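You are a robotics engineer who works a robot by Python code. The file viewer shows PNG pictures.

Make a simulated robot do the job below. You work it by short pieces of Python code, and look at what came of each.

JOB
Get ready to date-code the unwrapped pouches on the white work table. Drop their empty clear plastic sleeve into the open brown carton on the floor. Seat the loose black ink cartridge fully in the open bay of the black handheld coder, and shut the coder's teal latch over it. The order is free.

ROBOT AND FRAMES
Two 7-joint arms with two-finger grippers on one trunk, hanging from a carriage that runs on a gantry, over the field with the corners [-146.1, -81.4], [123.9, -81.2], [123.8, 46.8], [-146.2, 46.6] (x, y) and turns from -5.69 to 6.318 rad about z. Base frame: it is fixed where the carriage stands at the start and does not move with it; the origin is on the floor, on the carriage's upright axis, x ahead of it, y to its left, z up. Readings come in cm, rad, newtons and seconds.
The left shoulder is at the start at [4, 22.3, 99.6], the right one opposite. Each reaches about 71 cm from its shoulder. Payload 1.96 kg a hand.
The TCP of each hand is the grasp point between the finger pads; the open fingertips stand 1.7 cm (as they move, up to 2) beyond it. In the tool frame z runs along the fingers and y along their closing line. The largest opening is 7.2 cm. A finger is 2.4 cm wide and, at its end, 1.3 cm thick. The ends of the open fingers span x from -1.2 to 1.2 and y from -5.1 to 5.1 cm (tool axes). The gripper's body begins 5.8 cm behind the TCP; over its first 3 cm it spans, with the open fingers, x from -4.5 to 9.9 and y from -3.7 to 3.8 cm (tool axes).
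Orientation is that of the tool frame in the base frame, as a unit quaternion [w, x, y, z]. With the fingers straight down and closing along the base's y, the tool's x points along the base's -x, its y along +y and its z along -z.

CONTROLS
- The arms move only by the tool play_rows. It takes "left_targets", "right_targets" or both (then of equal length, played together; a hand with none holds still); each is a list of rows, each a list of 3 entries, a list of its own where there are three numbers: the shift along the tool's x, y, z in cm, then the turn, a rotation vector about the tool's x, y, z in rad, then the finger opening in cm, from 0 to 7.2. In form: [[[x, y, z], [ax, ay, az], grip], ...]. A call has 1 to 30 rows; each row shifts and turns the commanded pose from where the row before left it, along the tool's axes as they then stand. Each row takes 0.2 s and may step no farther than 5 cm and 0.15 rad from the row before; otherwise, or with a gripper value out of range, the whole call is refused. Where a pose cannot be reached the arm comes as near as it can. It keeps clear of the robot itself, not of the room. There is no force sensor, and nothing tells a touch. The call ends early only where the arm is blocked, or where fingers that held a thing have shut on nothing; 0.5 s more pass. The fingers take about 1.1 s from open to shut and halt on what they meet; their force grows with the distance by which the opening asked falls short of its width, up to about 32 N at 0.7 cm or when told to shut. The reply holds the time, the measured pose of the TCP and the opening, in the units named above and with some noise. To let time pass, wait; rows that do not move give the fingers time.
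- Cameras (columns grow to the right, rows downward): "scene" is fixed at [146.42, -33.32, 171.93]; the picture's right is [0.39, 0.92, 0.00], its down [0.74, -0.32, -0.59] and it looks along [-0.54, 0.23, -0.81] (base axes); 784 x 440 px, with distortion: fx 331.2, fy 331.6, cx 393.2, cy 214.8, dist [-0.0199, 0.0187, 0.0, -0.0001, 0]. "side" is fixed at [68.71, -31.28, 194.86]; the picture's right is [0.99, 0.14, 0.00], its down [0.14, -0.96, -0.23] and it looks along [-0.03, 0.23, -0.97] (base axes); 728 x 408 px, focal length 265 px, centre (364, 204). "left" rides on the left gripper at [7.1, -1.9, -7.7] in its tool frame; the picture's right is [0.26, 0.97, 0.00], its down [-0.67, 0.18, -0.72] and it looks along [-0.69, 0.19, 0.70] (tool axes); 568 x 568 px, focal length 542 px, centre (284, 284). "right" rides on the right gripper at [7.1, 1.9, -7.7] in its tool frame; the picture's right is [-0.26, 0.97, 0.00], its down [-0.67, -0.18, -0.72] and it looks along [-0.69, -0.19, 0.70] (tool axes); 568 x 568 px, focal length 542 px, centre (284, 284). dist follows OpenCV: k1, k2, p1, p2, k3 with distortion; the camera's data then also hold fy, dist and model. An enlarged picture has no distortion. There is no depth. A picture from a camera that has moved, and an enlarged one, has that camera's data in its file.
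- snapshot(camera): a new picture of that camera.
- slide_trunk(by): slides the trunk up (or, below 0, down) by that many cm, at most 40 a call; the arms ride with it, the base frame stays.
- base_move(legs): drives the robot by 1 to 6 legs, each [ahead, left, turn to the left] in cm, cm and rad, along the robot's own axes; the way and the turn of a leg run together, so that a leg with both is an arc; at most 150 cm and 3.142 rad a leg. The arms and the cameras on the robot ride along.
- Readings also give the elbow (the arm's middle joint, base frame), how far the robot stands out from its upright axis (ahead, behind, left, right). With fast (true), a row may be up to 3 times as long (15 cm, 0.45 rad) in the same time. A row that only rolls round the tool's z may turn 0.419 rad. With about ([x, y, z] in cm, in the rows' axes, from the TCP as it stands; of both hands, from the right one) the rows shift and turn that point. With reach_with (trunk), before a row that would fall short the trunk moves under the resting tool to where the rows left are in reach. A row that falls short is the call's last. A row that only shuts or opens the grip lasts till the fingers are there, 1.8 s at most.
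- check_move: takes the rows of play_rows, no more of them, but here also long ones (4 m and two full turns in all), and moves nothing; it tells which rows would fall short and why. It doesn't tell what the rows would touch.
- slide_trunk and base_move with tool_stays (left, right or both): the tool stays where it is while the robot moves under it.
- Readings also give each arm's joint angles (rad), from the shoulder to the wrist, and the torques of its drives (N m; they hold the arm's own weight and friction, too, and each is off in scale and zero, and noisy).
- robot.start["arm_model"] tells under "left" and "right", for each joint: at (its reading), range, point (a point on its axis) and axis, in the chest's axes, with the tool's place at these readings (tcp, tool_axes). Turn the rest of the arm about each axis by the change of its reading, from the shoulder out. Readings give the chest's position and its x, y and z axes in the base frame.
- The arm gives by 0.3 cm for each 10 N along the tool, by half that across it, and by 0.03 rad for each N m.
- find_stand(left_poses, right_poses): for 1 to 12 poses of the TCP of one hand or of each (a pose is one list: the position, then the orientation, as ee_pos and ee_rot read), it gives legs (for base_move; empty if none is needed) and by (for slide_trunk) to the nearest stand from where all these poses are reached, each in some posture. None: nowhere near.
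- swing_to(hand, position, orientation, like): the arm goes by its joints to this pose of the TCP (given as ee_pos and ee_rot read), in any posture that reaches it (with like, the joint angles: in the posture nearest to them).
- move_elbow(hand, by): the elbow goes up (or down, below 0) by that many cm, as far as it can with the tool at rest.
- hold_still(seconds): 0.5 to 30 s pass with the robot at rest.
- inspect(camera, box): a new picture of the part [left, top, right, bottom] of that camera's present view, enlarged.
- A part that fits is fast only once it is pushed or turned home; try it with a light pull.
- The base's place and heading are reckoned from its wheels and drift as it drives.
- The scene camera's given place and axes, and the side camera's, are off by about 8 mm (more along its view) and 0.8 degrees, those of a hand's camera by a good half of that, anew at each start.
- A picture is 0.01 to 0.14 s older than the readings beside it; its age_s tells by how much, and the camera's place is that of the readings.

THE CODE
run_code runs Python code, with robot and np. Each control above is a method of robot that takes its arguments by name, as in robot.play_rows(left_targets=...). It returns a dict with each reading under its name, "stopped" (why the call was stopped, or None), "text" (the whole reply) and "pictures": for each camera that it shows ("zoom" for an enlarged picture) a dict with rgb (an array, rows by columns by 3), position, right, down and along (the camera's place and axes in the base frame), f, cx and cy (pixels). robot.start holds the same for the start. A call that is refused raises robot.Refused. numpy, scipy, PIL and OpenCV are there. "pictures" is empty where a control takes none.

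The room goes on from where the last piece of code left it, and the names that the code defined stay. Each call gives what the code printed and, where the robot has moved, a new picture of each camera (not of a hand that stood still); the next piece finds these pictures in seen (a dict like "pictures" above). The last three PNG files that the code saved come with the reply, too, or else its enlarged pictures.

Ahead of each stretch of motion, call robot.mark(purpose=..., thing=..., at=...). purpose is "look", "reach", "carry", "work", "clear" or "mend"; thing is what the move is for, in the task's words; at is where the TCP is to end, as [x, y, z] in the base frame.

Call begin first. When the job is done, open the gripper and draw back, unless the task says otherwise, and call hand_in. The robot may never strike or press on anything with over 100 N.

Request:
begin()

```text
The code runs in /workdir/runs/start0.
time_s: 0.0
left_ee_pos: [30.02, 32.54, 105.02]
left_ee_rot: [0.0, 0.0, 1.0, 0.0]
left_gripper_width: 7.21
left_joint angles: [2.96, -0.241, -0.89, 1.787, -1.124, -1.246, 0.225]
left_joint torques: [5.03, -1.91, -1.28, -7.19, -0.03, -0.08, 0.1]
left_elbow: [10.33, 18.18, 124.63]
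right_ee_pos: [36.56, -3.83, 100.75]
right_ee_rot: [0.0, 0.0, 1.0, 0.0]
right_gripper_width: 7.22
right_joint angles: [2.779, -0.073, 0.742, 1.518, 0.63, -1.243, 0.119]
right_joint torques: [6.37, 4.18, 0.14, -6.23, -0.01, -0.06, -0.03]
right_elbow: [15.31, -18.55, 123.02]
trunk travel left (down, up): [-31.9, 52.1]
robot x, y, heading: [-0.03, -0.31, 0.001]
stands out: [41.1, 9.4, 38.2, 28.2]
chest position: [0.02, -0.01, 99.66]
chest axes: [[1.0, 0.0, 0.0], [0.0, 1.0, 0.0], [0.0, 0.0, 1.0]]
at 0 s; pictures: scene, right, left, side
```

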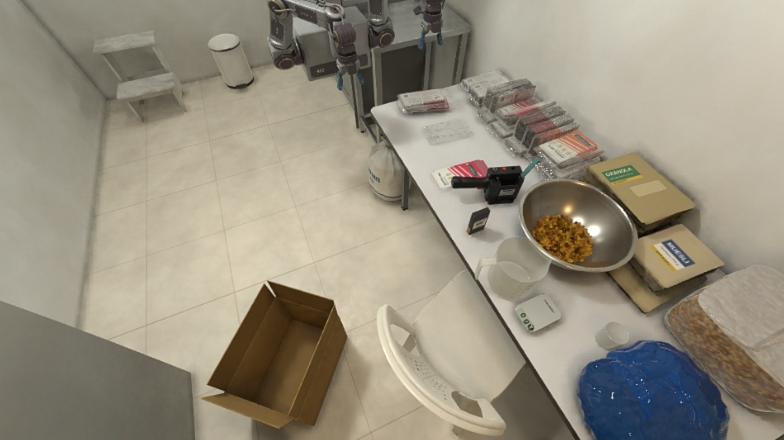

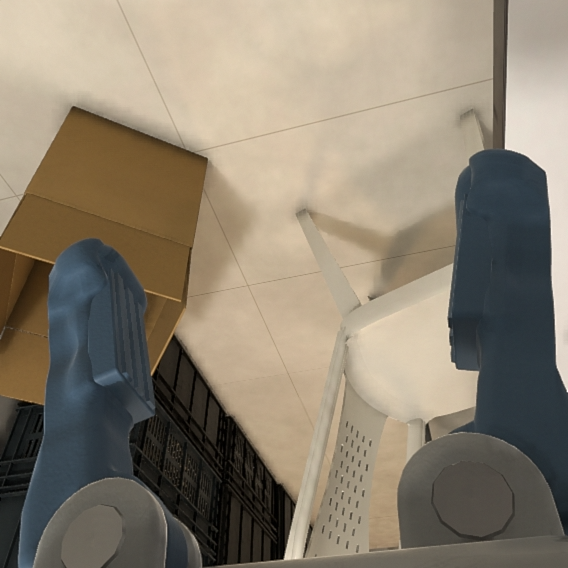

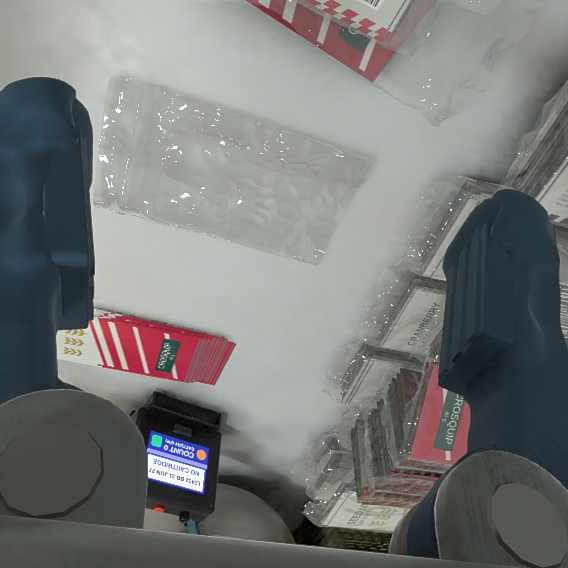

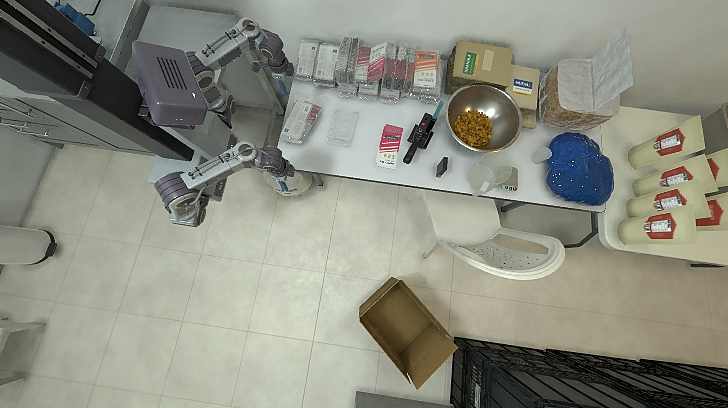

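```python
print(robot.start.keys())
for k,v in robot.start['pictures'].items():
    print(k,{a:(b if a!='rgb' else b.shape) for a,b in v.items()})
print(robot.start['arm_model'])
r=robot.inspect(camera='scene',box=[430,130,570,250])
z1=r['pictures']['zoom']
print({a:(b if a!='rgb' else b.shape) for a,b in z1.items()})
r=robot.inspect(camera='side',box=[370,90,470,190])
z2=r['pictures']['zoom']
print({a:(b if a!='rgb' else b.shape) for a,b in z2.items()})
```

```text
dict_keys(['stopped', 'text', 'time_s', 'left_ee_pos', 'left_ee_rot', 'left_gripper_width', 'left_joint angles', 'left_joint torques', 'left_elbow', 'right_ee_pos', 'right_ee_rot', 'right_gripper_width', 'right_joint angles', 'right_joint torques', 'right_elbow', 'trunk travel left (down, up)', 'robot x, y, heading', 'stands out', 'chest position', 'chest axes', 'pictures', 'arm_model'])
scene {'position': array([146.42, -33.32, 171.93]), 'right': array([0.3929, 0.9196, 0.    ]), 'down': array([ 0.7427, -0.3173, -0.5896]), 'along': array([-0.5422,  0.2316, -0.8077]), 'f': 331.2, 'cx': 393.2, 'cy': 214.8, 'fy': 331.6, 'dist': array([-0.0199,  0.0187,  0.    , -0.0001,  0.    ]), 'model': 'radial', 'age_s': 0.018, 'rgb': (440, 784, 3)}
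right {'position': array([ 29.51,  -1.89, 108.61]), 'right': array([2.607e-01, 9.655e-01, 4.000e-04]), 'down': array([ 0.6742, -0.1823,  0.7157]), 'along': array([ 0.691 , -0.1864, -0.6984]), 'f': 541.8, 'cx': 284.0, 'cy': 284.0, 'age_s': 0.041, 'rgb': (568, 568, 3)}
left {'position': array([ 22.76,  30.65, 112.85]), 'right': array([-2.613e-01,  9.653e-01, -8.000e-04]), 'down': array([0.6741, 0.1831, 0.7156]), 'along': array([ 0.6909,  0.1864, -0.6986]), 'f': 541.8, 'cx': 284.0, 'cy': 284.0, 'age_s': 0.023, 'rgb': (568, 568, 3)}
side {'position': array([ 68.71, -31.28, 194.86]), 'right': array([0.9898, 0.1427, 0.    ]), 'down': array([ 0.1388, -0.9629, -0.2315]), 'along': array([-0.033 ,  0.2292, -0.9728]), 'f': 265.2, 'cx': 364.0, 'cy': 204.0, 'age_s': 0.019, 'rgb': (408, 728, 3)}
{'left': {'at': [2.96008, -0.24103, -0.88977, 1.78722, -1.12382, -1.24547, 0.22427], 'range': [[-1.15192, 2.96706], [-0.40143, 2.56563], [-2.56563, 2.56563], [0.03491, 2.51327], [-1.46608, 1.46608], [-2.00713, 2.00713], [-3.00197, 3.00197]], 'point': [[4.0, 15.79, 0.0], [4.0, 22.27, 0.0], [5.37, 20.4, 7.47], [10.38, 18.14, 25.08], [23.48, 34.02, 24.9], [29.89, 32.56, 22.68], [29.9, 32.56, 17.18]], 'axis': [[0.0, -1.0, 0.0], [-0.9836, 0.0, 0.1805], [-0.1753, 0.2387, -0.9551], [-0.737, 0.6114, 0.2881], [0.3115, -0.071, 0.9476], [-0.2224, -0.975, 0.0], [-0.0001, 0.0, 1.0]], 'slides': [False, False, False, False, False, False, False], 'tcp': [29.9, 32.56, 5.38], 'tool_axes': [[-1.0, 0.0, -0.0001], [0.0, 1.0, 0.0], [0.0001, 0.0, -1.0]]}, 'right': {'at': [2.77874, -0.07313, 0.74107, 1.51913, 0.62937, -1.2432, 0.11938], 'range': [[-1.15192, 2.96706], [-0.40143, 2.56563], [-2.56563, 2.56563], [0.03491, 2.51327], [-1.46608, 1.46608], [-2.00713, 2.00713], [-3.00197, 3.00197]], 'point': [[4.0, -15.79, 0.0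], [4.0, -22.27, 0.0], [6.77, -21.7, 7.29], [15.09, -18.49, 23.44], [30.04, -4.59, 20.78], [36.57, -3.81, 18.55], [36.57, -3.8, 13.05]], 'axis': [[0.0, -1.0, 0.0], [0.9349, 0.0, -0.3549], [0.354, 0.0731, 0.9324], [-0.6503, 0.7357, 0.1892], [-0.3188, -0.0382, -0.947], [0.1198, -0.9928, -0.0002], [0.0006, 0.0003, -1.0]], 'slides': [False, False, False, False, False, False, False], 'tcp': [36.58, -3.8, 1.25], 'tool_axes': [[-1.0, -0.0008, -0.0006], [-0.0008, 1.0, 0.0003], [0.0006, 0.0003, -1.0]]}}
{'position': array([146.42, -33.32, 171.93]), 'right': array([0.3929, 0.9196, 0.    ]), 'down': array([ 0.7427, -0.3173, -0.5896]), 'along': array([-0.5422,  0.2316, -0.8077]), 'f': 1219.4, 'cx': -3.0, 'cy': 313.3, 'age_s': 0.018, 'rgb': (443, 784, 3)}
{'position': array([ 68.71, -31.28, 194.86]), 'right': array([0.9898, 0.1427, 0.    ]), 'down': array([ 0.1388, -0.9629, -0.2315]), 'along': array([-0.033 ,  0.2292, -0.9728]), 'f': 1081.9, 'cx': 135.5, 'cy': 465.1, 'age_s': 0.019, 'rgb': (408, 728, 3)}
at 0 s; pictures: 002_zoom.png, 003_zoom.png
```

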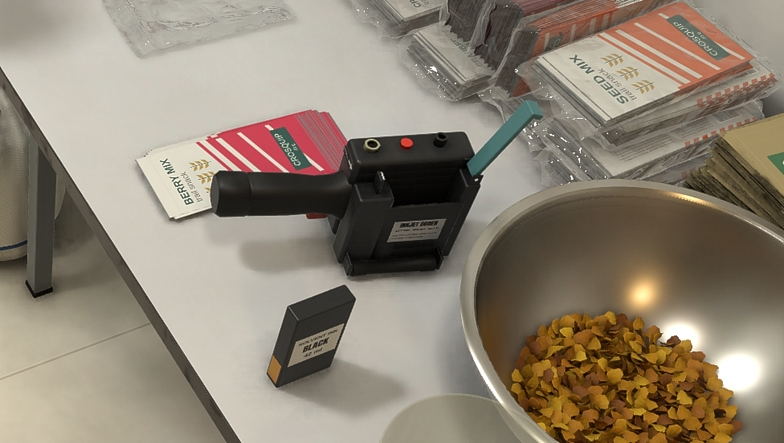

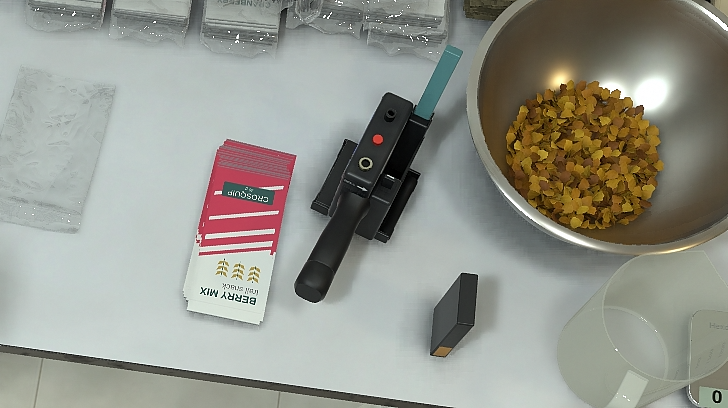

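```python
def insp(cam,box):
    r=robot.inspect(camera=cam,box=box); z=r['pictures']['zoom']
    print({a:(b if a!='rgb' else b.shape) for a,b in z.items() if a in('f','cx','cy','rgb')})
    return z
zs_c=insp('scene',[470,150,555,210])
zd_c=insp('side',[400,98,450,152])
zs_k=insp('scene',[450,198,510,242])
```

```text
{'f': 2440.4, 'cx': -490.0, 'cy': 478.7, 'rgb': (443, 784, 3)}
{'f': 2003.5, 'cx': -96.9, 'cy': 800.9, 'rgb': (408, 728, 3)}
{'f': 3330.2, 'cx': -482.9, 'cy': 169.1, 'rgb': (443, 784, 3)}
at 0 s; pictures: 004_zoom.png, 005_zoom.png, 006_zoom.png
```

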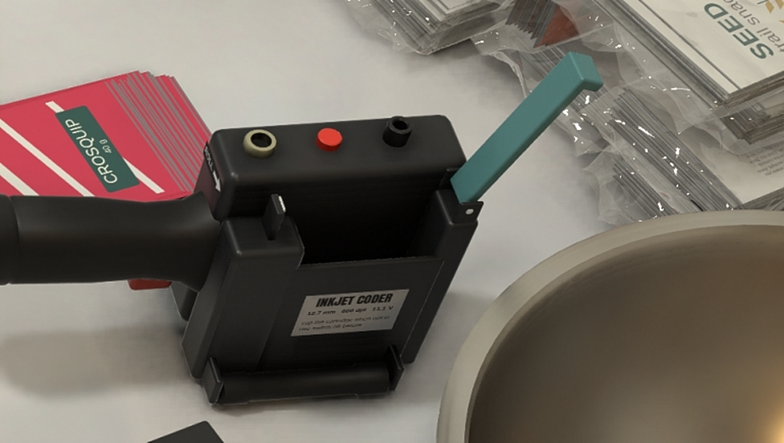

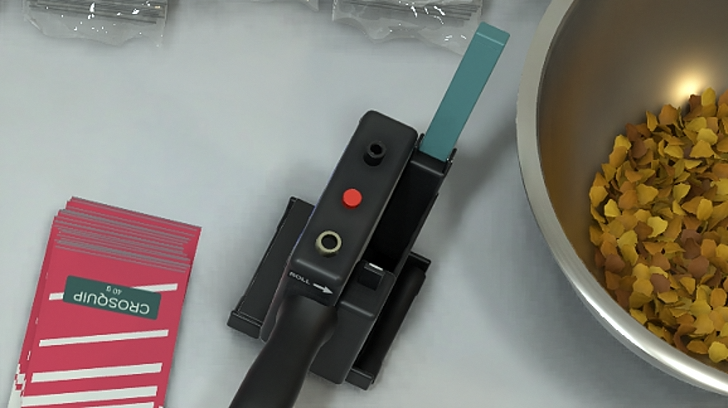

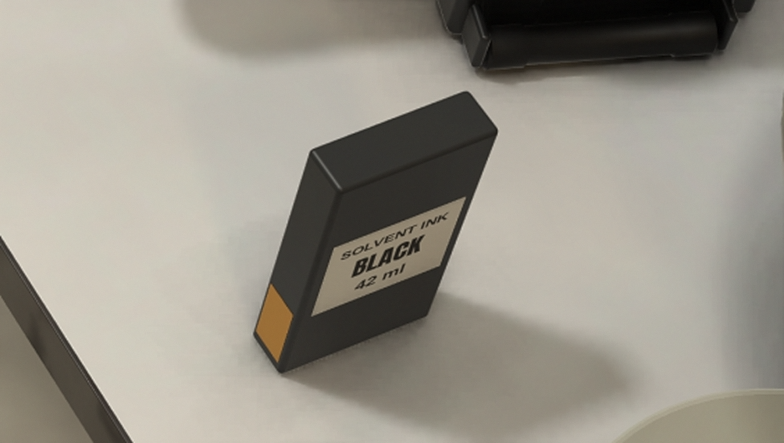

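```python
z=insp('scene',[498,187,518,198])
zs_s=insp('scene',[410,105,490,155])
zd_s=insp('side',[315,100,375,155])
```

```text
{'f': 5135.4, 'cx': -1392.7, 'cy': 568.0, 'rgb': (443, 784, 3)}
{'f': 2923.6, 'cx': -111.1, 'cy': 970.9, 'rgb': (443, 784, 3)}
{'f': 1967.0, 'cx': 504.9, 'cy': 771.5, 'rgb': (408, 728, 3)}
at 0 s; pictures: 007_zoom.png, 008_zoom.png, 009_zoom.png
```

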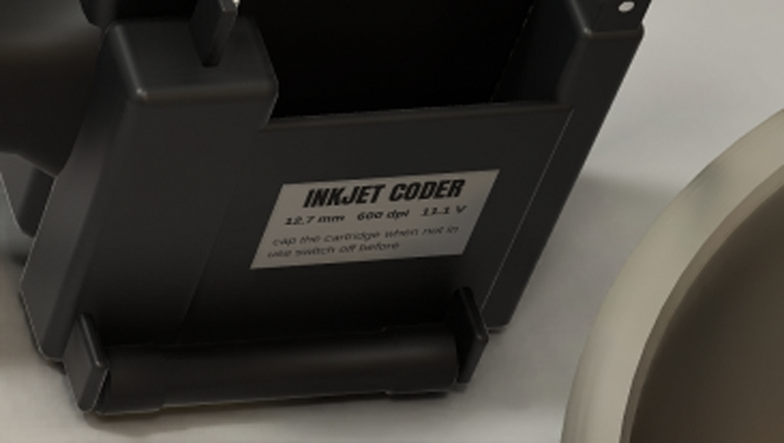

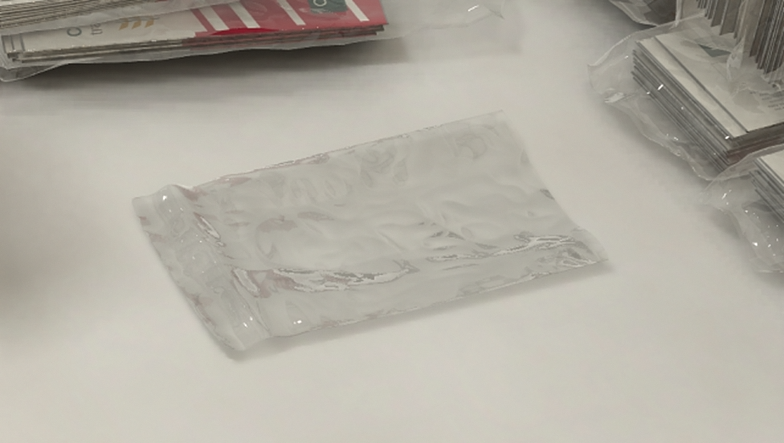

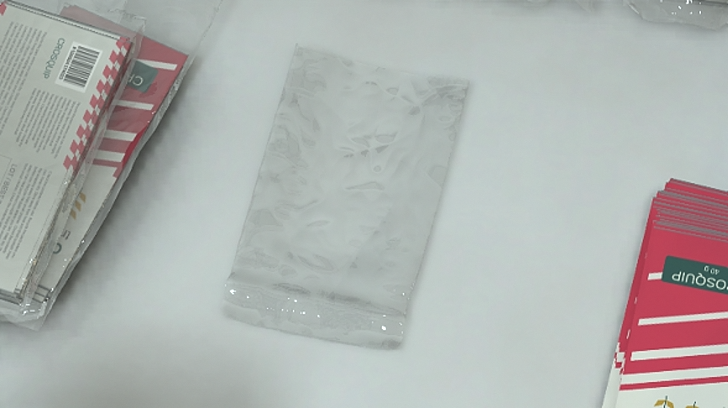

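```python
import cv2
from PIL import Image
from scipy.spatial.transform import Rotation as Rot
np.set_printoptions(precision=2,suppress=True,linewidth=150)
def ray(p,u,v):
    fy=p.get('fy',p['f'])
    x=(u-p['cx'])/p['f']; y=(v-p['cy'])/fy
    if 'dist' in p and p['dist'] is not None:
        K=np.array([[p['f'],0,p['cx']],[0,fy,p['cy']],[0,0,1.]])
        x,y=cv2.undistortPoints(np.array([[[u,v]]],float),K,np.array(p['dist'],float))[0,0]
    d=np.array(p['along'])+x*np.array(p['right'])+y*np.array(p['down'])
    return np.array(p['position'],float),d/np.linalg.norm(d)
def proj(p,X):
    d=np.asarray(X,float)-p['position']
    z=d@p['along']; x=d@p['right']/z; y=d@p['down']/z
    if 'dist' in p and p['dist'] is not None:
        k1,k2,p1,p2,k3=p['dist']; r2=x*x+y*y; s=1+k1*r2+k2*r2*r2
        x,y=x*s+2*p1*x*y+p2*(r2+2*x*x), y*s+p1*(r2+2*y*y)+2*p2*x*y
    return np.stack([p['cx']+p['f']*x,p['cy']+p.get('fy',p['f'])*y],-1)
def onz(p,u,v,z):
    o,d=ray(p,u,v); return o+d*(z-o[2])/d[2]
def tri(*obs):
    A=np.zeros((3,3));b=np.zeros(3);R=[]
    for p,u,v in obs:
        o,d=ray(p,u,v); M=np.eye(3)-np.outer(d,d); A+=M;b+=M@o;R.append((o,M))
    X=np.linalg.solve(A,b)
    return X,np.array([np.linalg.norm(M@(X-o)) for o,M in R])
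P0=robot.start['pictures']
L0=P0['left']
print('sleeve')
for n,a,b,c in [('farL',(502,110),(296,43),(376,158)),('farR',(608,261),(470,80),(320,265)),('nearL',(133,199),(223,314),(110,75)),('nearR',(236,359),(400,349),(94,205))]:
    print(n,tri((zs_s,*a),(zd_s,*b)),tri((zs_s,*a),(zd_s,*b),(L0,*c)), tri((zs_s,*a),(L0,*c)))
print('coder')
for n,a,b in [('red',(329,137),(351,197)),('ring',(260,140),(328,242)),('knob',(399,124),(375,149)),('latch tip L',(571,52),(481,22)),('latch tip R',(588,56),(509,33)),('catch',(279,201),(374,267))]:
    print(n,tri((zs_c,*a),(zd_c,*b)))
zd_k=insp('side',[422,150,462,184])
zl=insp('left',[80,50,400,290])
zl2=insp('left',[120,380,260,545])
```

```text
sleeve
farL (array([43.2 , 45.49, 75.48]), array([0.03, 0.03])) (array([43.69, 44.51, 76.21]), array([0.47, 0.53, 0.78])) (array([43.9 , 44.34, 76.  ]), array([0.57, 0.57]))
farR (array([55.38, 44.5 , 75.28]), array([0.03, 0.03])) (array([55.83, 43.6 , 76.12]), array([0.38, 0.47, 0.54])) (array([56.12, 43.46, 75.96]), array([0.37, 0.37]))
nearL (array([41.73, 24.96, 75.2 ]), array([0.09, 0.09])) (array([42.25, 24.06, 76.3 ]), array([0.57, 0.5 , 0.71])) (array([42.47, 23.82, 76.06]), array([0.57, 0.57]))
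nearR (array([53.63, 24.68, 74.38]), array([0.04, 0.04])) (array([54.3 , 23.38, 76.03]), array([0.87, 0.63, 0.94])) (array([54.76, 23.09, 75.81]), array([0.8, 0.8]))
coder
red (array([86.26, 34.82, 87.05]), array([0.24, 0.24]))
ring (array([85.17, 31.64, 87.1 ]), array([0.23, 0.23]))
knob (array([87.3 , 37.85, 87.66]), array([0.27, 0.27]))
latch tip L (array([91.31, 42.13, 94.45]), array([0.06, 0.06]))
latch tip R (array([92.74, 41.1 , 95.67]), array([0.34, 0.34]))
catch (array([88.19, 30.98, 86.12]), array([0.24, 0.24]))
{'f': 3182.0, 'cx': -572.0, 'cy': 648.0, 'rgb': (408, 728, 3)}
{'f': 961.7, 'cx': 362.1, 'cy': 486.4, 'rgb': (568, 568, 3)}
{'f': 1865.2, 'cx': 607.6, 'cy': -330.5, 'rgb': (568, 568, 3)}
at 0 s; pictures: 010_zoom.png, 011_zoom.png, 012_zoom.png
```

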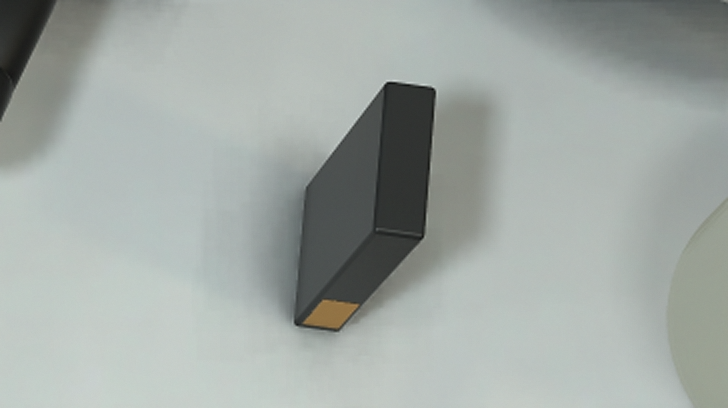

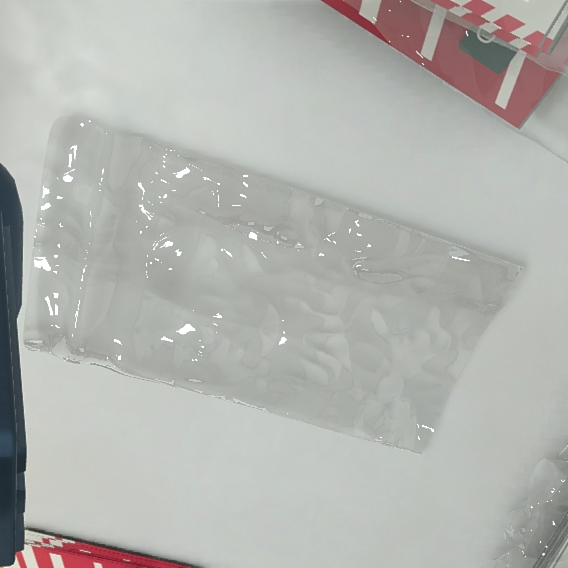

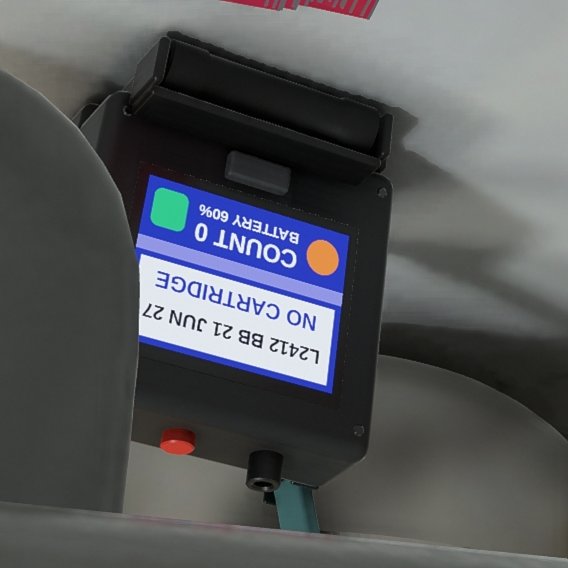

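```python
print('cart')
C={}
for n,a,b in [('top near -x',(311,151),(374,231)),('top near +x',(340,192),(424,237)),('top far -x',(468,91),(386,82)),('top far +x',(498,131),(436,87)),('bot near -x',(253,334),(295,324)),('bot near +x',(281,374),(339,331))]:
    C[n]=tri((zs_k,*a),(zd_k,*b)); print(n,C[n])
print('red',tri((zs_c,329,137),(zd_c,351,197),(zl2,178,445)),tri((zs_c,329,137),(zl2,178,445)),tri((zd_c,351,197),(zl2,178,445)))
print('knob',tri((zs_c,399,124),(zd_c,375,149),(zl2,263,484)))
S0=P0['scene'];D0=P0['side'];R0=P0['right']
zs_b=insp('scene',[190,270,360,435])
zd_b=insp('side',[345,270,470,395])
zr=insp('right',[0,90,300,420])
```

```text
cart
top near -x (array([97.25, 15.58, 84.48]), array([0.26, 0.26]))
top near +x (array([99.07, 15.57, 84.54]), array([0.24, 0.24]))
top far -x (array([97.23, 21.52, 84.61]), array([0.29, 0.29]))
top far +x (array([99.06, 21.51, 84.68]), array([0.26, 0.26]))
bot near -x (array([97.21, 15.74, 73.52]), array([0.2, 0.2]))
bot near +x (array([99.01, 15.77, 73.45]), array([0.25, 0.25]))
red (array([86.51, 33.75, 88.11]), array([0.68, 0.51, 0.62])) (array([87.1 , 33.58, 88.15]), array([0.51, 0.51])) (array([85.89, 33.34, 88.48]), array([0.28, 0.28]))
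knob (array([87.55, 36.76, 88.7 ]), array([0.68, 0.52, 0.6 ]))
{'f': 885.4, 'cx': 709.4, 'cy': -147.7, 'rgb': (443, 784, 3)}
{'f': 865.5, 'cx': 222.0, 'cy': -215.4, 'rgb': (408, 728, 3)}
{'f': 932.6, 'cx': 488.8, 'cy': 333.9, 'rgb': (568, 568, 3)}
at 0 s; pictures: 013_zoom.png, 014_zoom.png, 015_zoom.png
```

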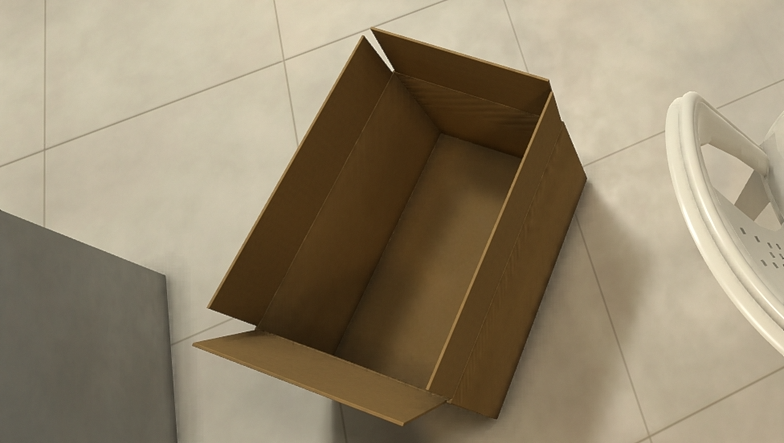

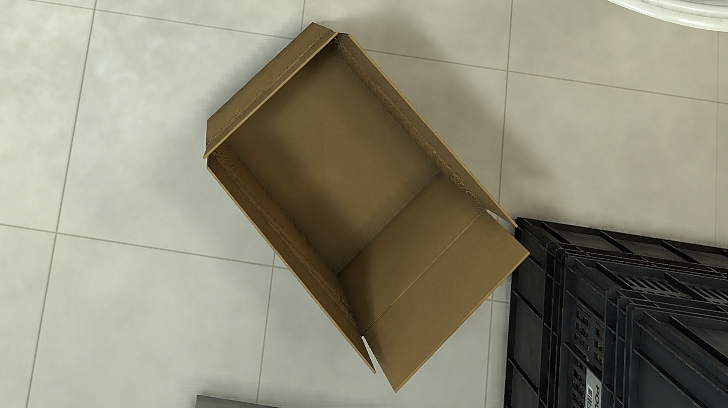

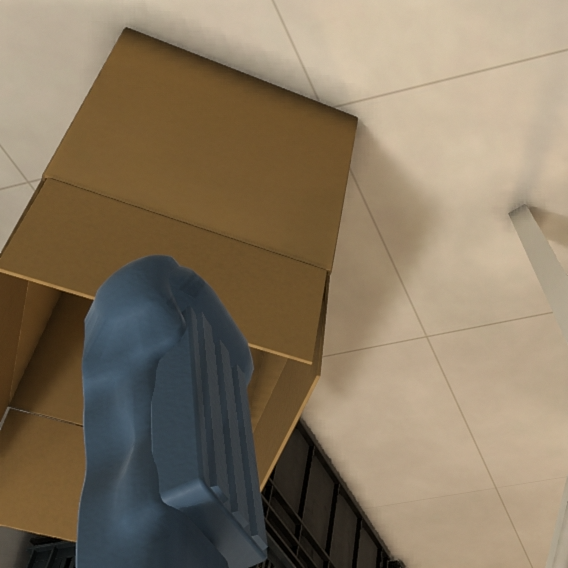

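```python
for n,obs in [('flap -x a',[(zs_b,371,28),(zd_b,204,157),(zr,-4,269)]),('flap -x b',[(zs_b,550,81),(zd_b,336,32),(zr,312,363)]),
  ('flap +x a',[(zs_b,193,345),(zd_b,396,392)]),('flap +x b',[(zs_b,404,425),(zd_b,529,253)]),
  ('rim +x a',[(zs_b,256,329),(zd_b,362,335),(zr,8,408)]),('rim +x b',[(zs_b,449,401),(zd_b,486,209)]),
  ('rim -x a',[(zs_b,394,71),(zr,46,178)]),('rim -x b',[(zs_b,564,122),(zr,330,270)]),
  ('bot -x b',[(zs_b,587,178),(zd_b,313,22),(zr,357,118)]),('bot -x a',[(zd_b,207,120),(zr,126,27)]),
  ('long flap a0',[(zs_b,363,36),(zd_b,208,167)]),('long flap a1',[(zs_b,208,307),(zd_b,375,373)]),
  ('long flap b0',[(zs_b,551,92),(zd_b,347,34),(zr,319,376)]),('long flap b1',[(zs_b,428,389),(zd_b,517,226)])]:
    print(n,tri(*obs))
```

```text
flap -x a (array([ 70.96, -58.05,  46.07]), array([1.14, 1.55, 0.87]))
flap -x b (array([ 89.84, -35.62,  45.98]), array([1.24, 1.54, 1.  ]))
flap +x a (array([104.77, -88.83,  39.78]), array([0.45, 0.45]))
flap +x b (array([124.42, -65.6 ,  39.34]), array([0.14, 0.14]))
rim +x a (array([101.97, -84.7 ,  31.14]), array([1.4 , 1.87, 1.1 ]))
rim +x b (array([121.59, -62.75,  24.44]), array([0.18, 0.18]))
rim -x a (array([ 72.56, -59.45,  31.29]), array([0.45, 0.45]))
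rim -x b (array([ 91.89, -36.26,  31.14]), array([0.7, 0.7]))
bot -x b (array([ 90.94, -35.72,   0.61]), array([1.4, 1.9, 1.3]))
bot -x a (array([ 69.56, -57.05,   6.38]), array([0.29, 0.29]))
long flap a0 (array([ 70.49, -60.06,  41.54]), array([0.45, 0.45]))
long flap a1 (array([101.06, -86.39,  40.47]), array([0.42, 0.42]))
long flap b0 (array([ 91.65, -35.76,  46.12]), array([1.16, 1.56, 0.93]))
long flap b1 (array([121.91, -61.71,  40.24]), array([0.2, 0.2]))
at 0 s; pictures: none, as the robot has not moved
```

```python
zs_l=insp('scene',[395,0,475,55])
zs_r=insp('scene',[315,45,390,100])
zd_h=insp('side',[240,40,330,200])
def qR(q): return Rot.from_quat([q[1],q[2],q[3],q[0]]).as_matrix()
def Rq(R):
    q=Rot.from_matrix(R).as_quat(); return [q[3],q[0],q[1],q[2]]
for h,z in (('left',zs_l),('right',zs_r)):
    p=np.array(robot.start[h+'_ee_pos']);R=qR(robot.start[h+'_ee_rot'])
    for s in(-1,1):
        X=p+R@np.array([0,s*4.4,1.7]); print(h,s,proj(z,X),proj(zd_h,X),proj(P0[h],X))
```

```text
{'f': 2648.2, 'cx': 55.9, 'cy': 1724.5, 'rgb': (443, 784, 3)}
{'f': 2648.2, 'cx': 719.0, 'cy': 1361.9, 'rgb': (443, 784, 3)}
{'f': 676.2, 'cx': 565.5, 'cy': 418.2, 'rgb': (408, 728, 3)}
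left -1 [271.03 418.  ] [371.54 148.92] [ 75.5  168.67]
left 1 [426.76 382.9 ] [383.24  99.97] [460.4  251.36]
right -1 [290.76 368.97] [371.68 387.79] [101.54 244.28]
right 1 [467.38 326.44] [383.89 331.98] [489.65 160.03]
at 0 s; pictures: 016_zoom.png, 017_zoom.png, 018_zoom.png
```

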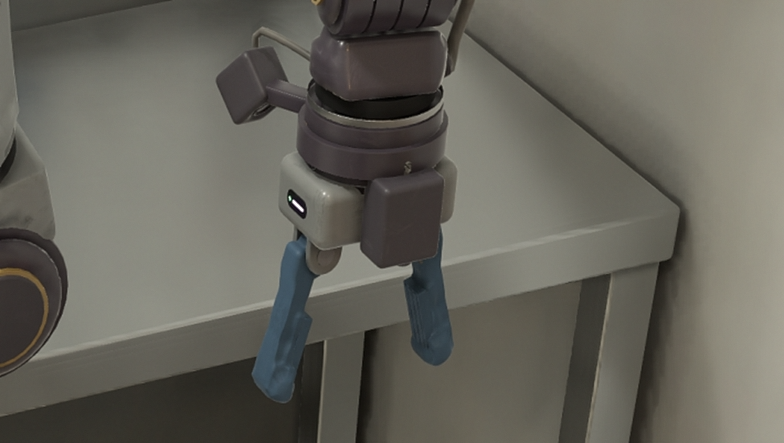

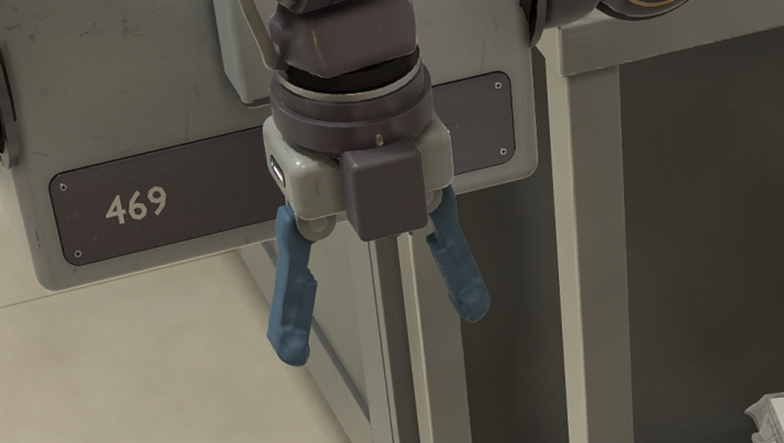

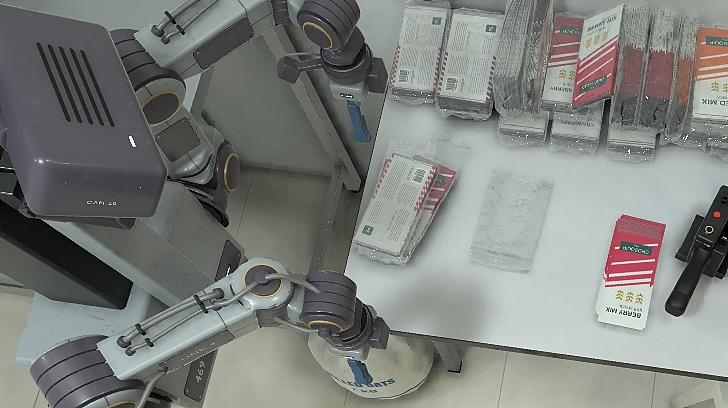

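```python
print(tri((zs_r,136,205),(zd_h,203,370)))
print('plate right top',tri((zs_r,511,72),(zd_h,226,238)))
zs_t=insp('scene',[250,0,480,140])
zd_t=insp('side',[60,10,320,240])
```

```text
(array([ 6.69, -8.04, 91.39]), array([0.69, 0.69]))
plate right top (array([ 5.84, 14.26, 93.76]), array([0.38, 0.38]))
{'f': 1042.2, 'cx': 481.0, 'cy': 678.6, 'rgb': (443, 784, 3)}
{'f': 470.4, 'cx': 645.7, 'cy': 344.1, 'rgb': (408, 728, 3)}
at 0 s; pictures: 019_zoom.png, 020_zoom.png
```

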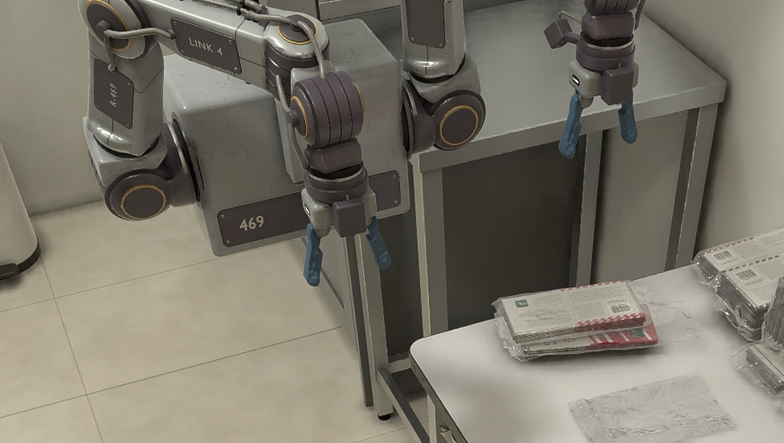

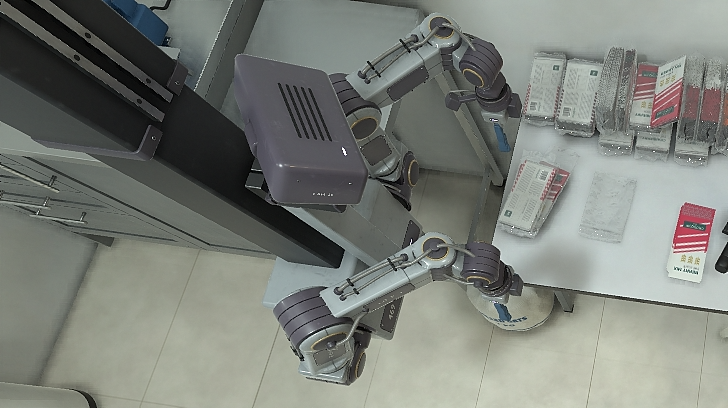

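```python
R_DOWN=np.diag([-1.,1,-1])
def Rz(a): return Rot.from_rotvec([0,0,a]).as_matrix()
def down(yaw_deg): return Rz(np.radians(yaw_deg))@R_DOWN
state=dict(robot.start)
cmd={h:[np.array(state[h+'_ee_pos'],float),qR(state[h+'_ee_rot']),7.2] for h in('left','right')}
LOG=[]
def show(r,keys=None):
    global state
    state.update({k:v for k,v in r.items() if k not in('pictures',)})
    LOG.append(r)
    print('t',r.get('time_s'),'stopped:',r.get('stopped'))
    for k in r:
        if k in('pictures','text','stopped','time_s','chest axes'): continue
        if keys and not any(k.startswith(x) for x in keys): continue
        print('  ',k,r[k])
def rows_from(poses,start):
    p,R=start[0].copy(),start[1].copy(); rows=[]
    for q,Q,g in poses:
        rows.append([[float(x) for x in R.T@(q-p)],[float(x) for x in Rot.from_matrix(R.T@Q).as_rotvec()],float(g)])
        p,R=q,Q
    return rows
def ease(n):
    t=np.arange(1,n+1)/n
    return 0.35*t+0.65*(3*t*t-2*t**3)
def line(start,p,R=None,g=None,step=3.0,rstep=0.1,n=None,via=None):
    p0,R0,g0=start; p=np.array(p,float); R=R0 if R is None else R; g=g0 if g is None else g
    rv=Rot.from_matrix(R0.T@R).as_rotvec()
    ctrl=[p0]+([np.array(v,float) for v in via] if via else [])+[p]
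    def bez(s):
        c=list(ctrl)
        while len(c)>1: c=[(1-s)*a+s*b for a,b in zip(c[:-1],c[1:])]
        return c[0]
    ss=np.linspace(0,1,200); pts=np.array([bez(s) for s in ss]); L=np.r_[0,np.cumsum(np.linalg.norm(np.diff(pts,axis=0),axis=1))]
    if n is None: n=int(max(1,np.ceil(L[-1]/step),np.ceil(np.linalg.norm(rv)/rstep)))
    out=[]
    for s in ease(n):
        q=bez(np.interp(s*L[-1],L,ss)) if L[-1]>1e-9 else p
        out.append((q,R0@Rot.from_rotvec(rv*s).as_matrix(),g))
    return out
def play(hand,poses,check=False,**kw):
    rows=rows_from(poses,cmd[hand])
    if check:
        r=robot.check_move(**{hand+'_targets':rows}); print(r['text']); return r
    r=robot.play_rows(**{hand+'_targets':rows},**kw)
    cmd[hand]=[poses[-1][0].copy(),poses[-1][1].copy(),poses[-1][2]]
    show(r,[hand,'chest position','robot x'])
    e=np.array(r[hand+'_ee_pos'])-cmd[hand][0]
    print('   err',e,'rot err',np.round(Rot.from_matrix(qR(r[hand+'_ee_rot'])@cmd[hand][1].T).as_rotvec(),4).tolist())
    return r
poses=line(cmd['left'],[47,26.3,86.5],down(-4),4.5)
c=play('left',poses,check=True)
print({k:v for k,v in c.items() if k!='text'})
```

```text
every row is in reach
{'stopped': None, 'every row is in reach': '', 'pictures': {}}
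at 0 s; pictures: scene, side
```

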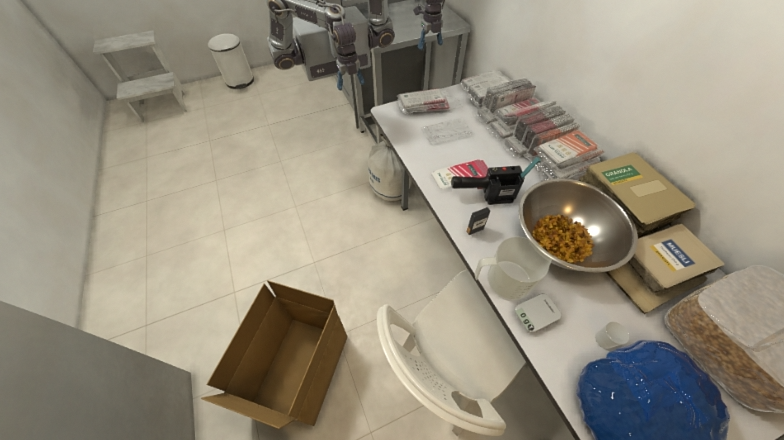

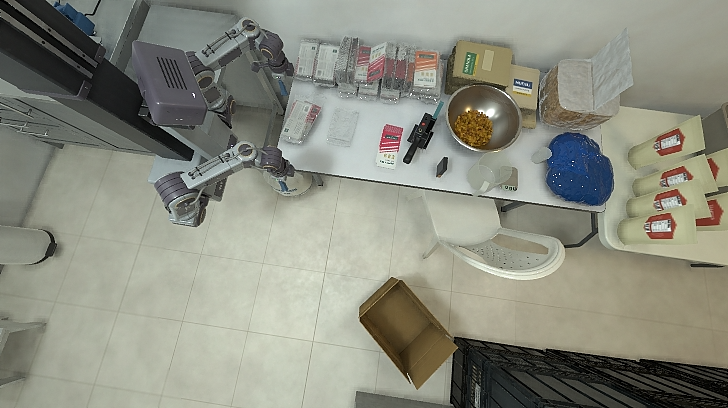

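```python
def zoom(cam,box): return robot.inspect(camera=cam,box=[float(b) for b in box])['pictures']['zoom']
zl0_p=zoom('left',[55,260,245,450])
zl0_r=zoom('left',[70,60,230,220])
zs_p=zoom('scene',[420,148,500,198])
zd_p=zoom('side',[360,118,420,172])
zs_all=zoom('scene',[370,60,660,310]); zd_all=zoom('side',[270,30,560,200])
robot.mark(purpose='reach',thing='empty clear plastic sleeve',at=[48,26.3,77])
r=play('left',poses)
print(r['pictures'].keys())
L1=robot.snapshot(camera='left')['pictures']['left']; S_L1=dict(state)
zs_1=zoom('scene',[405,75,505,155])
zd_1=zoom('side',[300,95,380,155])
zl1_r=zoom('left',[100,0,440,340])
```

```text
t 2.5 stopped: None
   left_ee_pos [46.78, 26.28, 86.39]
   left_ee_rot [0.0, 0.032, 0.999, -0.002]
   left_gripper_width 4.49
   left_joint angles [2.302, -0.161, -0.552, 1.377, -0.836, -0.86, 0.346]
   left_joint torques [10.82, -0.95, -2.06, -5.99, 0.08, -0.03, 0.07]
   left_elbow [25.3, 19.67, 115.39]
   left joints allow a turn about the tool's z of [3.665, -4.014]
   robot x, y, heading [-0.03, -0.31, 0.001]
   chest position [0.01, -0.01, 99.66]
   err [-0.22 -0.02 -0.11] rot err [-0.004, 0.0001, 0.0058]
dict_keys([])
at 2 s; pictures: scene, left, side, 031_zoom.png, 032_zoom.png, 033_zoom.png
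```

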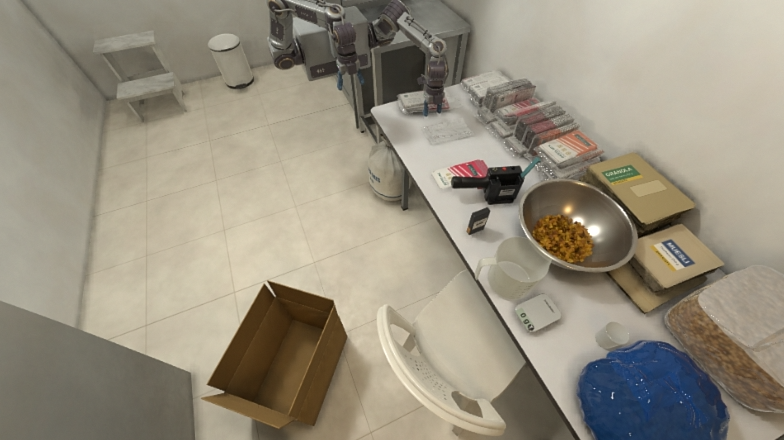

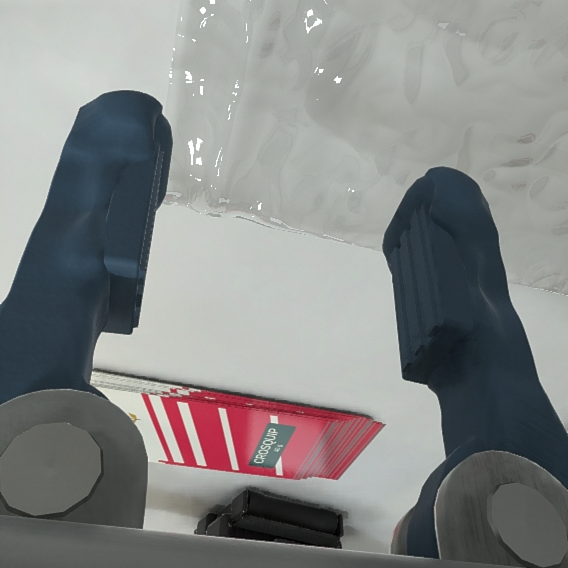

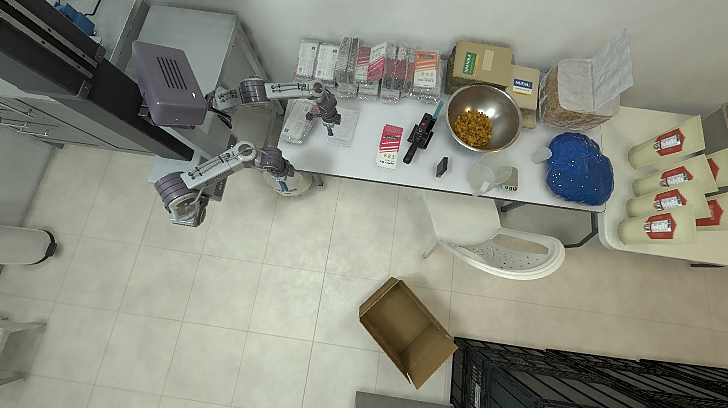

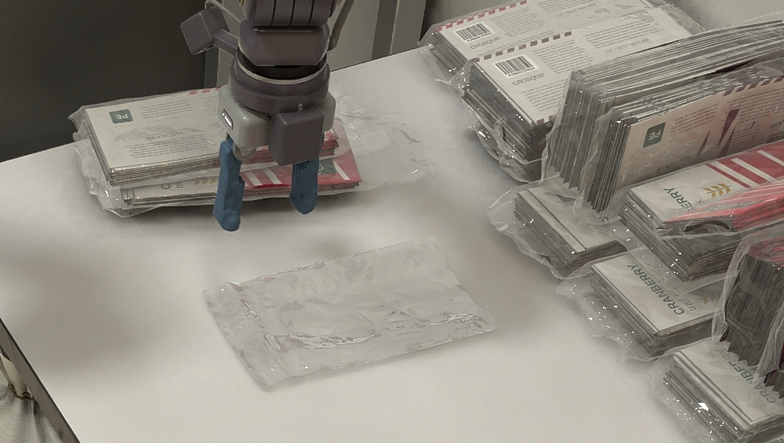

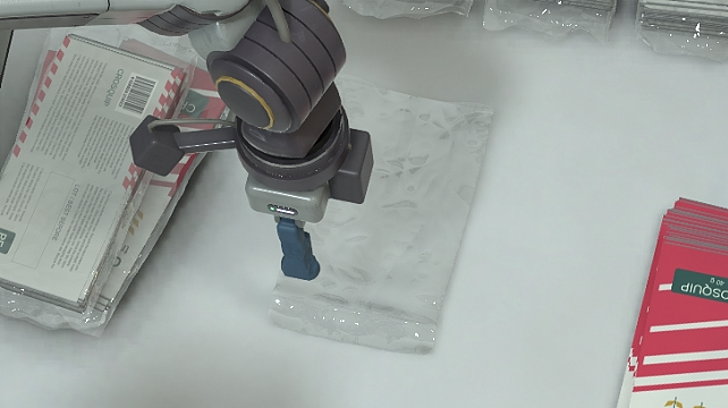

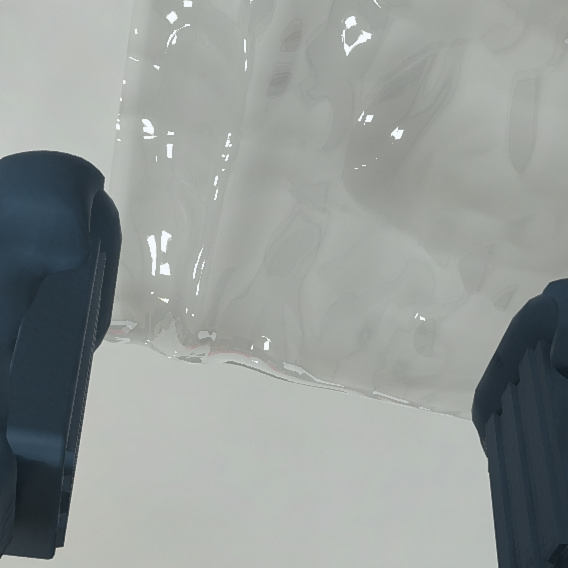

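```python
def zavg(cam,box,n=4):
    ps=[zoom(cam,box) for _ in range(n)]
    p=dict(ps[0]); p['rgb']=np.mean([q['rgb'].astype(float) for q in ps],0)
    for k in('position','right','down','along'): p[k]=np.mean([q[k] for q in ps],0)
    return p
def enh(p,lo=1,hi=99,gam=1.0):
    a=np.asarray(p['rgb'] if isinstance(p,dict) else p,float); l,h=np.percentile(a,lo),np.percentile(a,hi)
    return (np.clip((a-l)/(h-l),0,1)**gam*255).astype(np.uint8)
def save(a,name,scale=1):
    a=np.asarray(a['rgb'] if isinstance(a,dict) else a).clip(0,255).astype(np.uint8)
    if scale!=1: a=cv2.resize(a,None,fx=scale,fy=scale,interpolation=cv2.INTER_CUBIC)
    Image.fromarray(a).save(name)
a=zavg('scene',[418,115,478,147]); save(enh(a),'a.png',1.5); zs_s2=a
b=zavg('side',[320,120,364,150]); save(enh(b,12,99.5),'b.png',1.5); zd_s2=b
c=zavg('left',[0,0,568,568]); L1a=c; save(enh(np.clip(c['rgb'],120,200),0,100),'c.png',1.5)
```

```text
at 2 s; pictures: a.png, b.png, c.png
```

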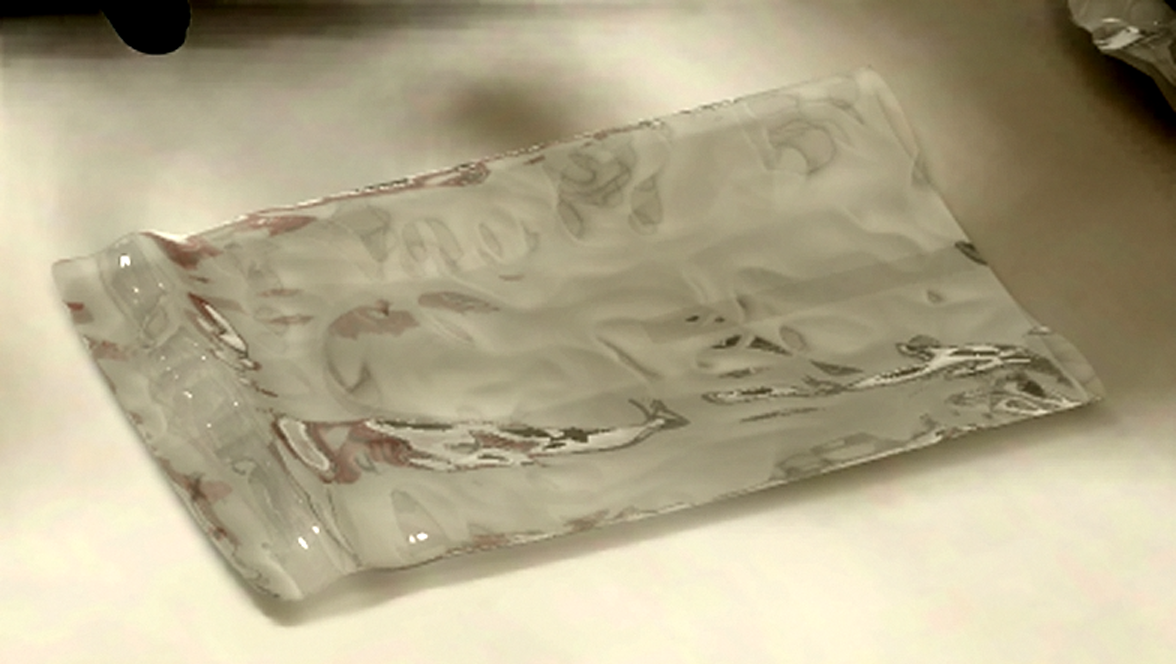

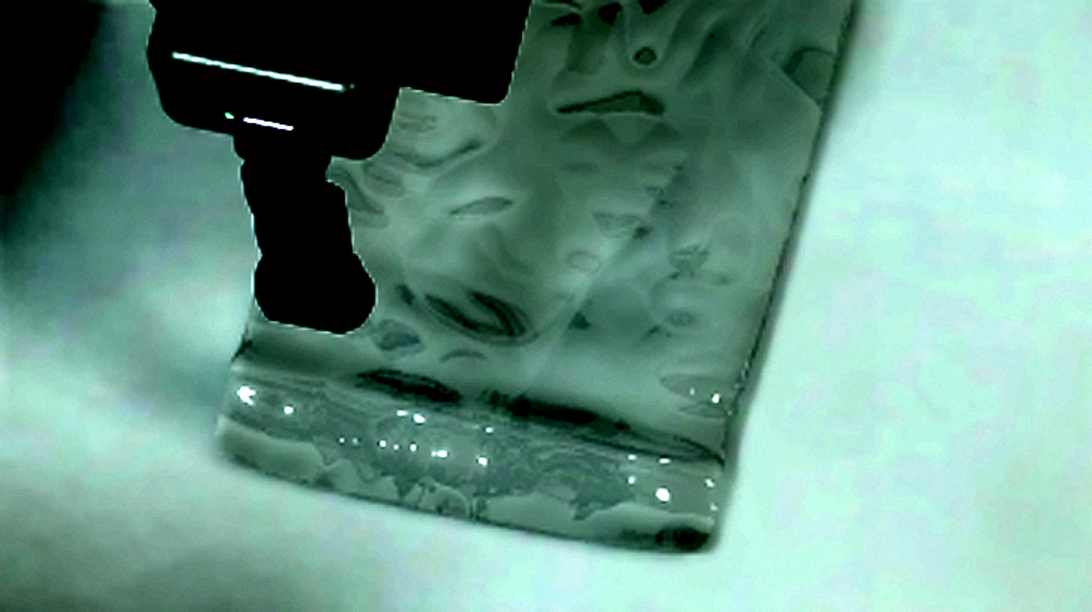

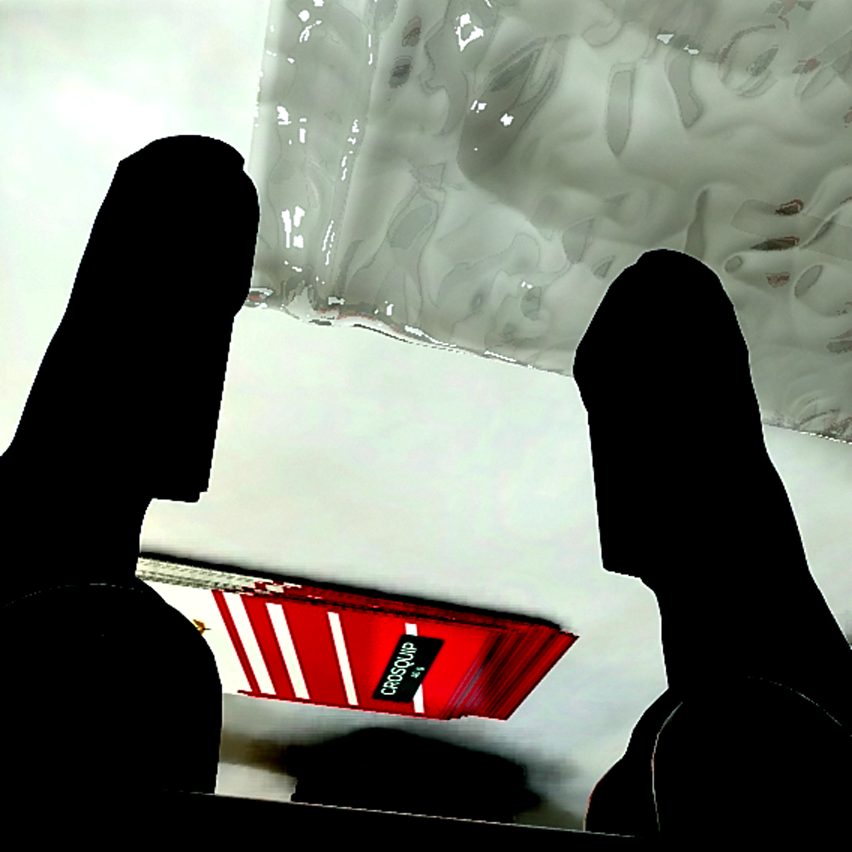

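```python
zl1_p=zavg('left',[200,380,400,580-12],3)
def tile(ims,cols=2):
    ims=[np.asarray(i['rgb'] if isinstance(i,dict) else i).clip(0,255).astype(np.uint8) for i in ims]
    h=max(i.shape[0] for i in ims);w=max(i.shape[1] for i in ims)
    rows=(len(ims)+cols-1)//cols
    o=np.zeros((rows*h,cols*w,3),np.uint8)
    for k,i in enumerate(ims): o[(k//cols)*h:(k//cols)*h+i.shape[0],(k%cols)*w:(k%cols)*w+i.shape[1]]=i
    return o
def rect(p,O,ex,ey,W,H,s):
    # image whose pixel (i,j) is O+ex*j/s+ey*i/s
    j,i=np.meshgrid(np.arange(int(W*s)),np.arange(int(H*s)))
    X=np.array(O,float)+j[...,None]/s*np.array(ex,float)+i[...,None]/s*np.array(ey,float)
    uv=(proj(p,X)-0.5).astype(np.float32)
    return cv2.remap(np.asarray(p['rgb']).astype(np.float32),uv[...,0],uv[...,1],cv2.INTER_CUBIC).clip(0,255).astype(np.uint8)
views=[zs_p,zd_p,zl0_p,L1a]
ims=[rect(p,[63,42,77.3],[1,0,0],[0,-1,0],18,24,20) for p in views]
save(tile(ims,4),'a.png')
```

```text
at 2 s; pictures: a.png
```

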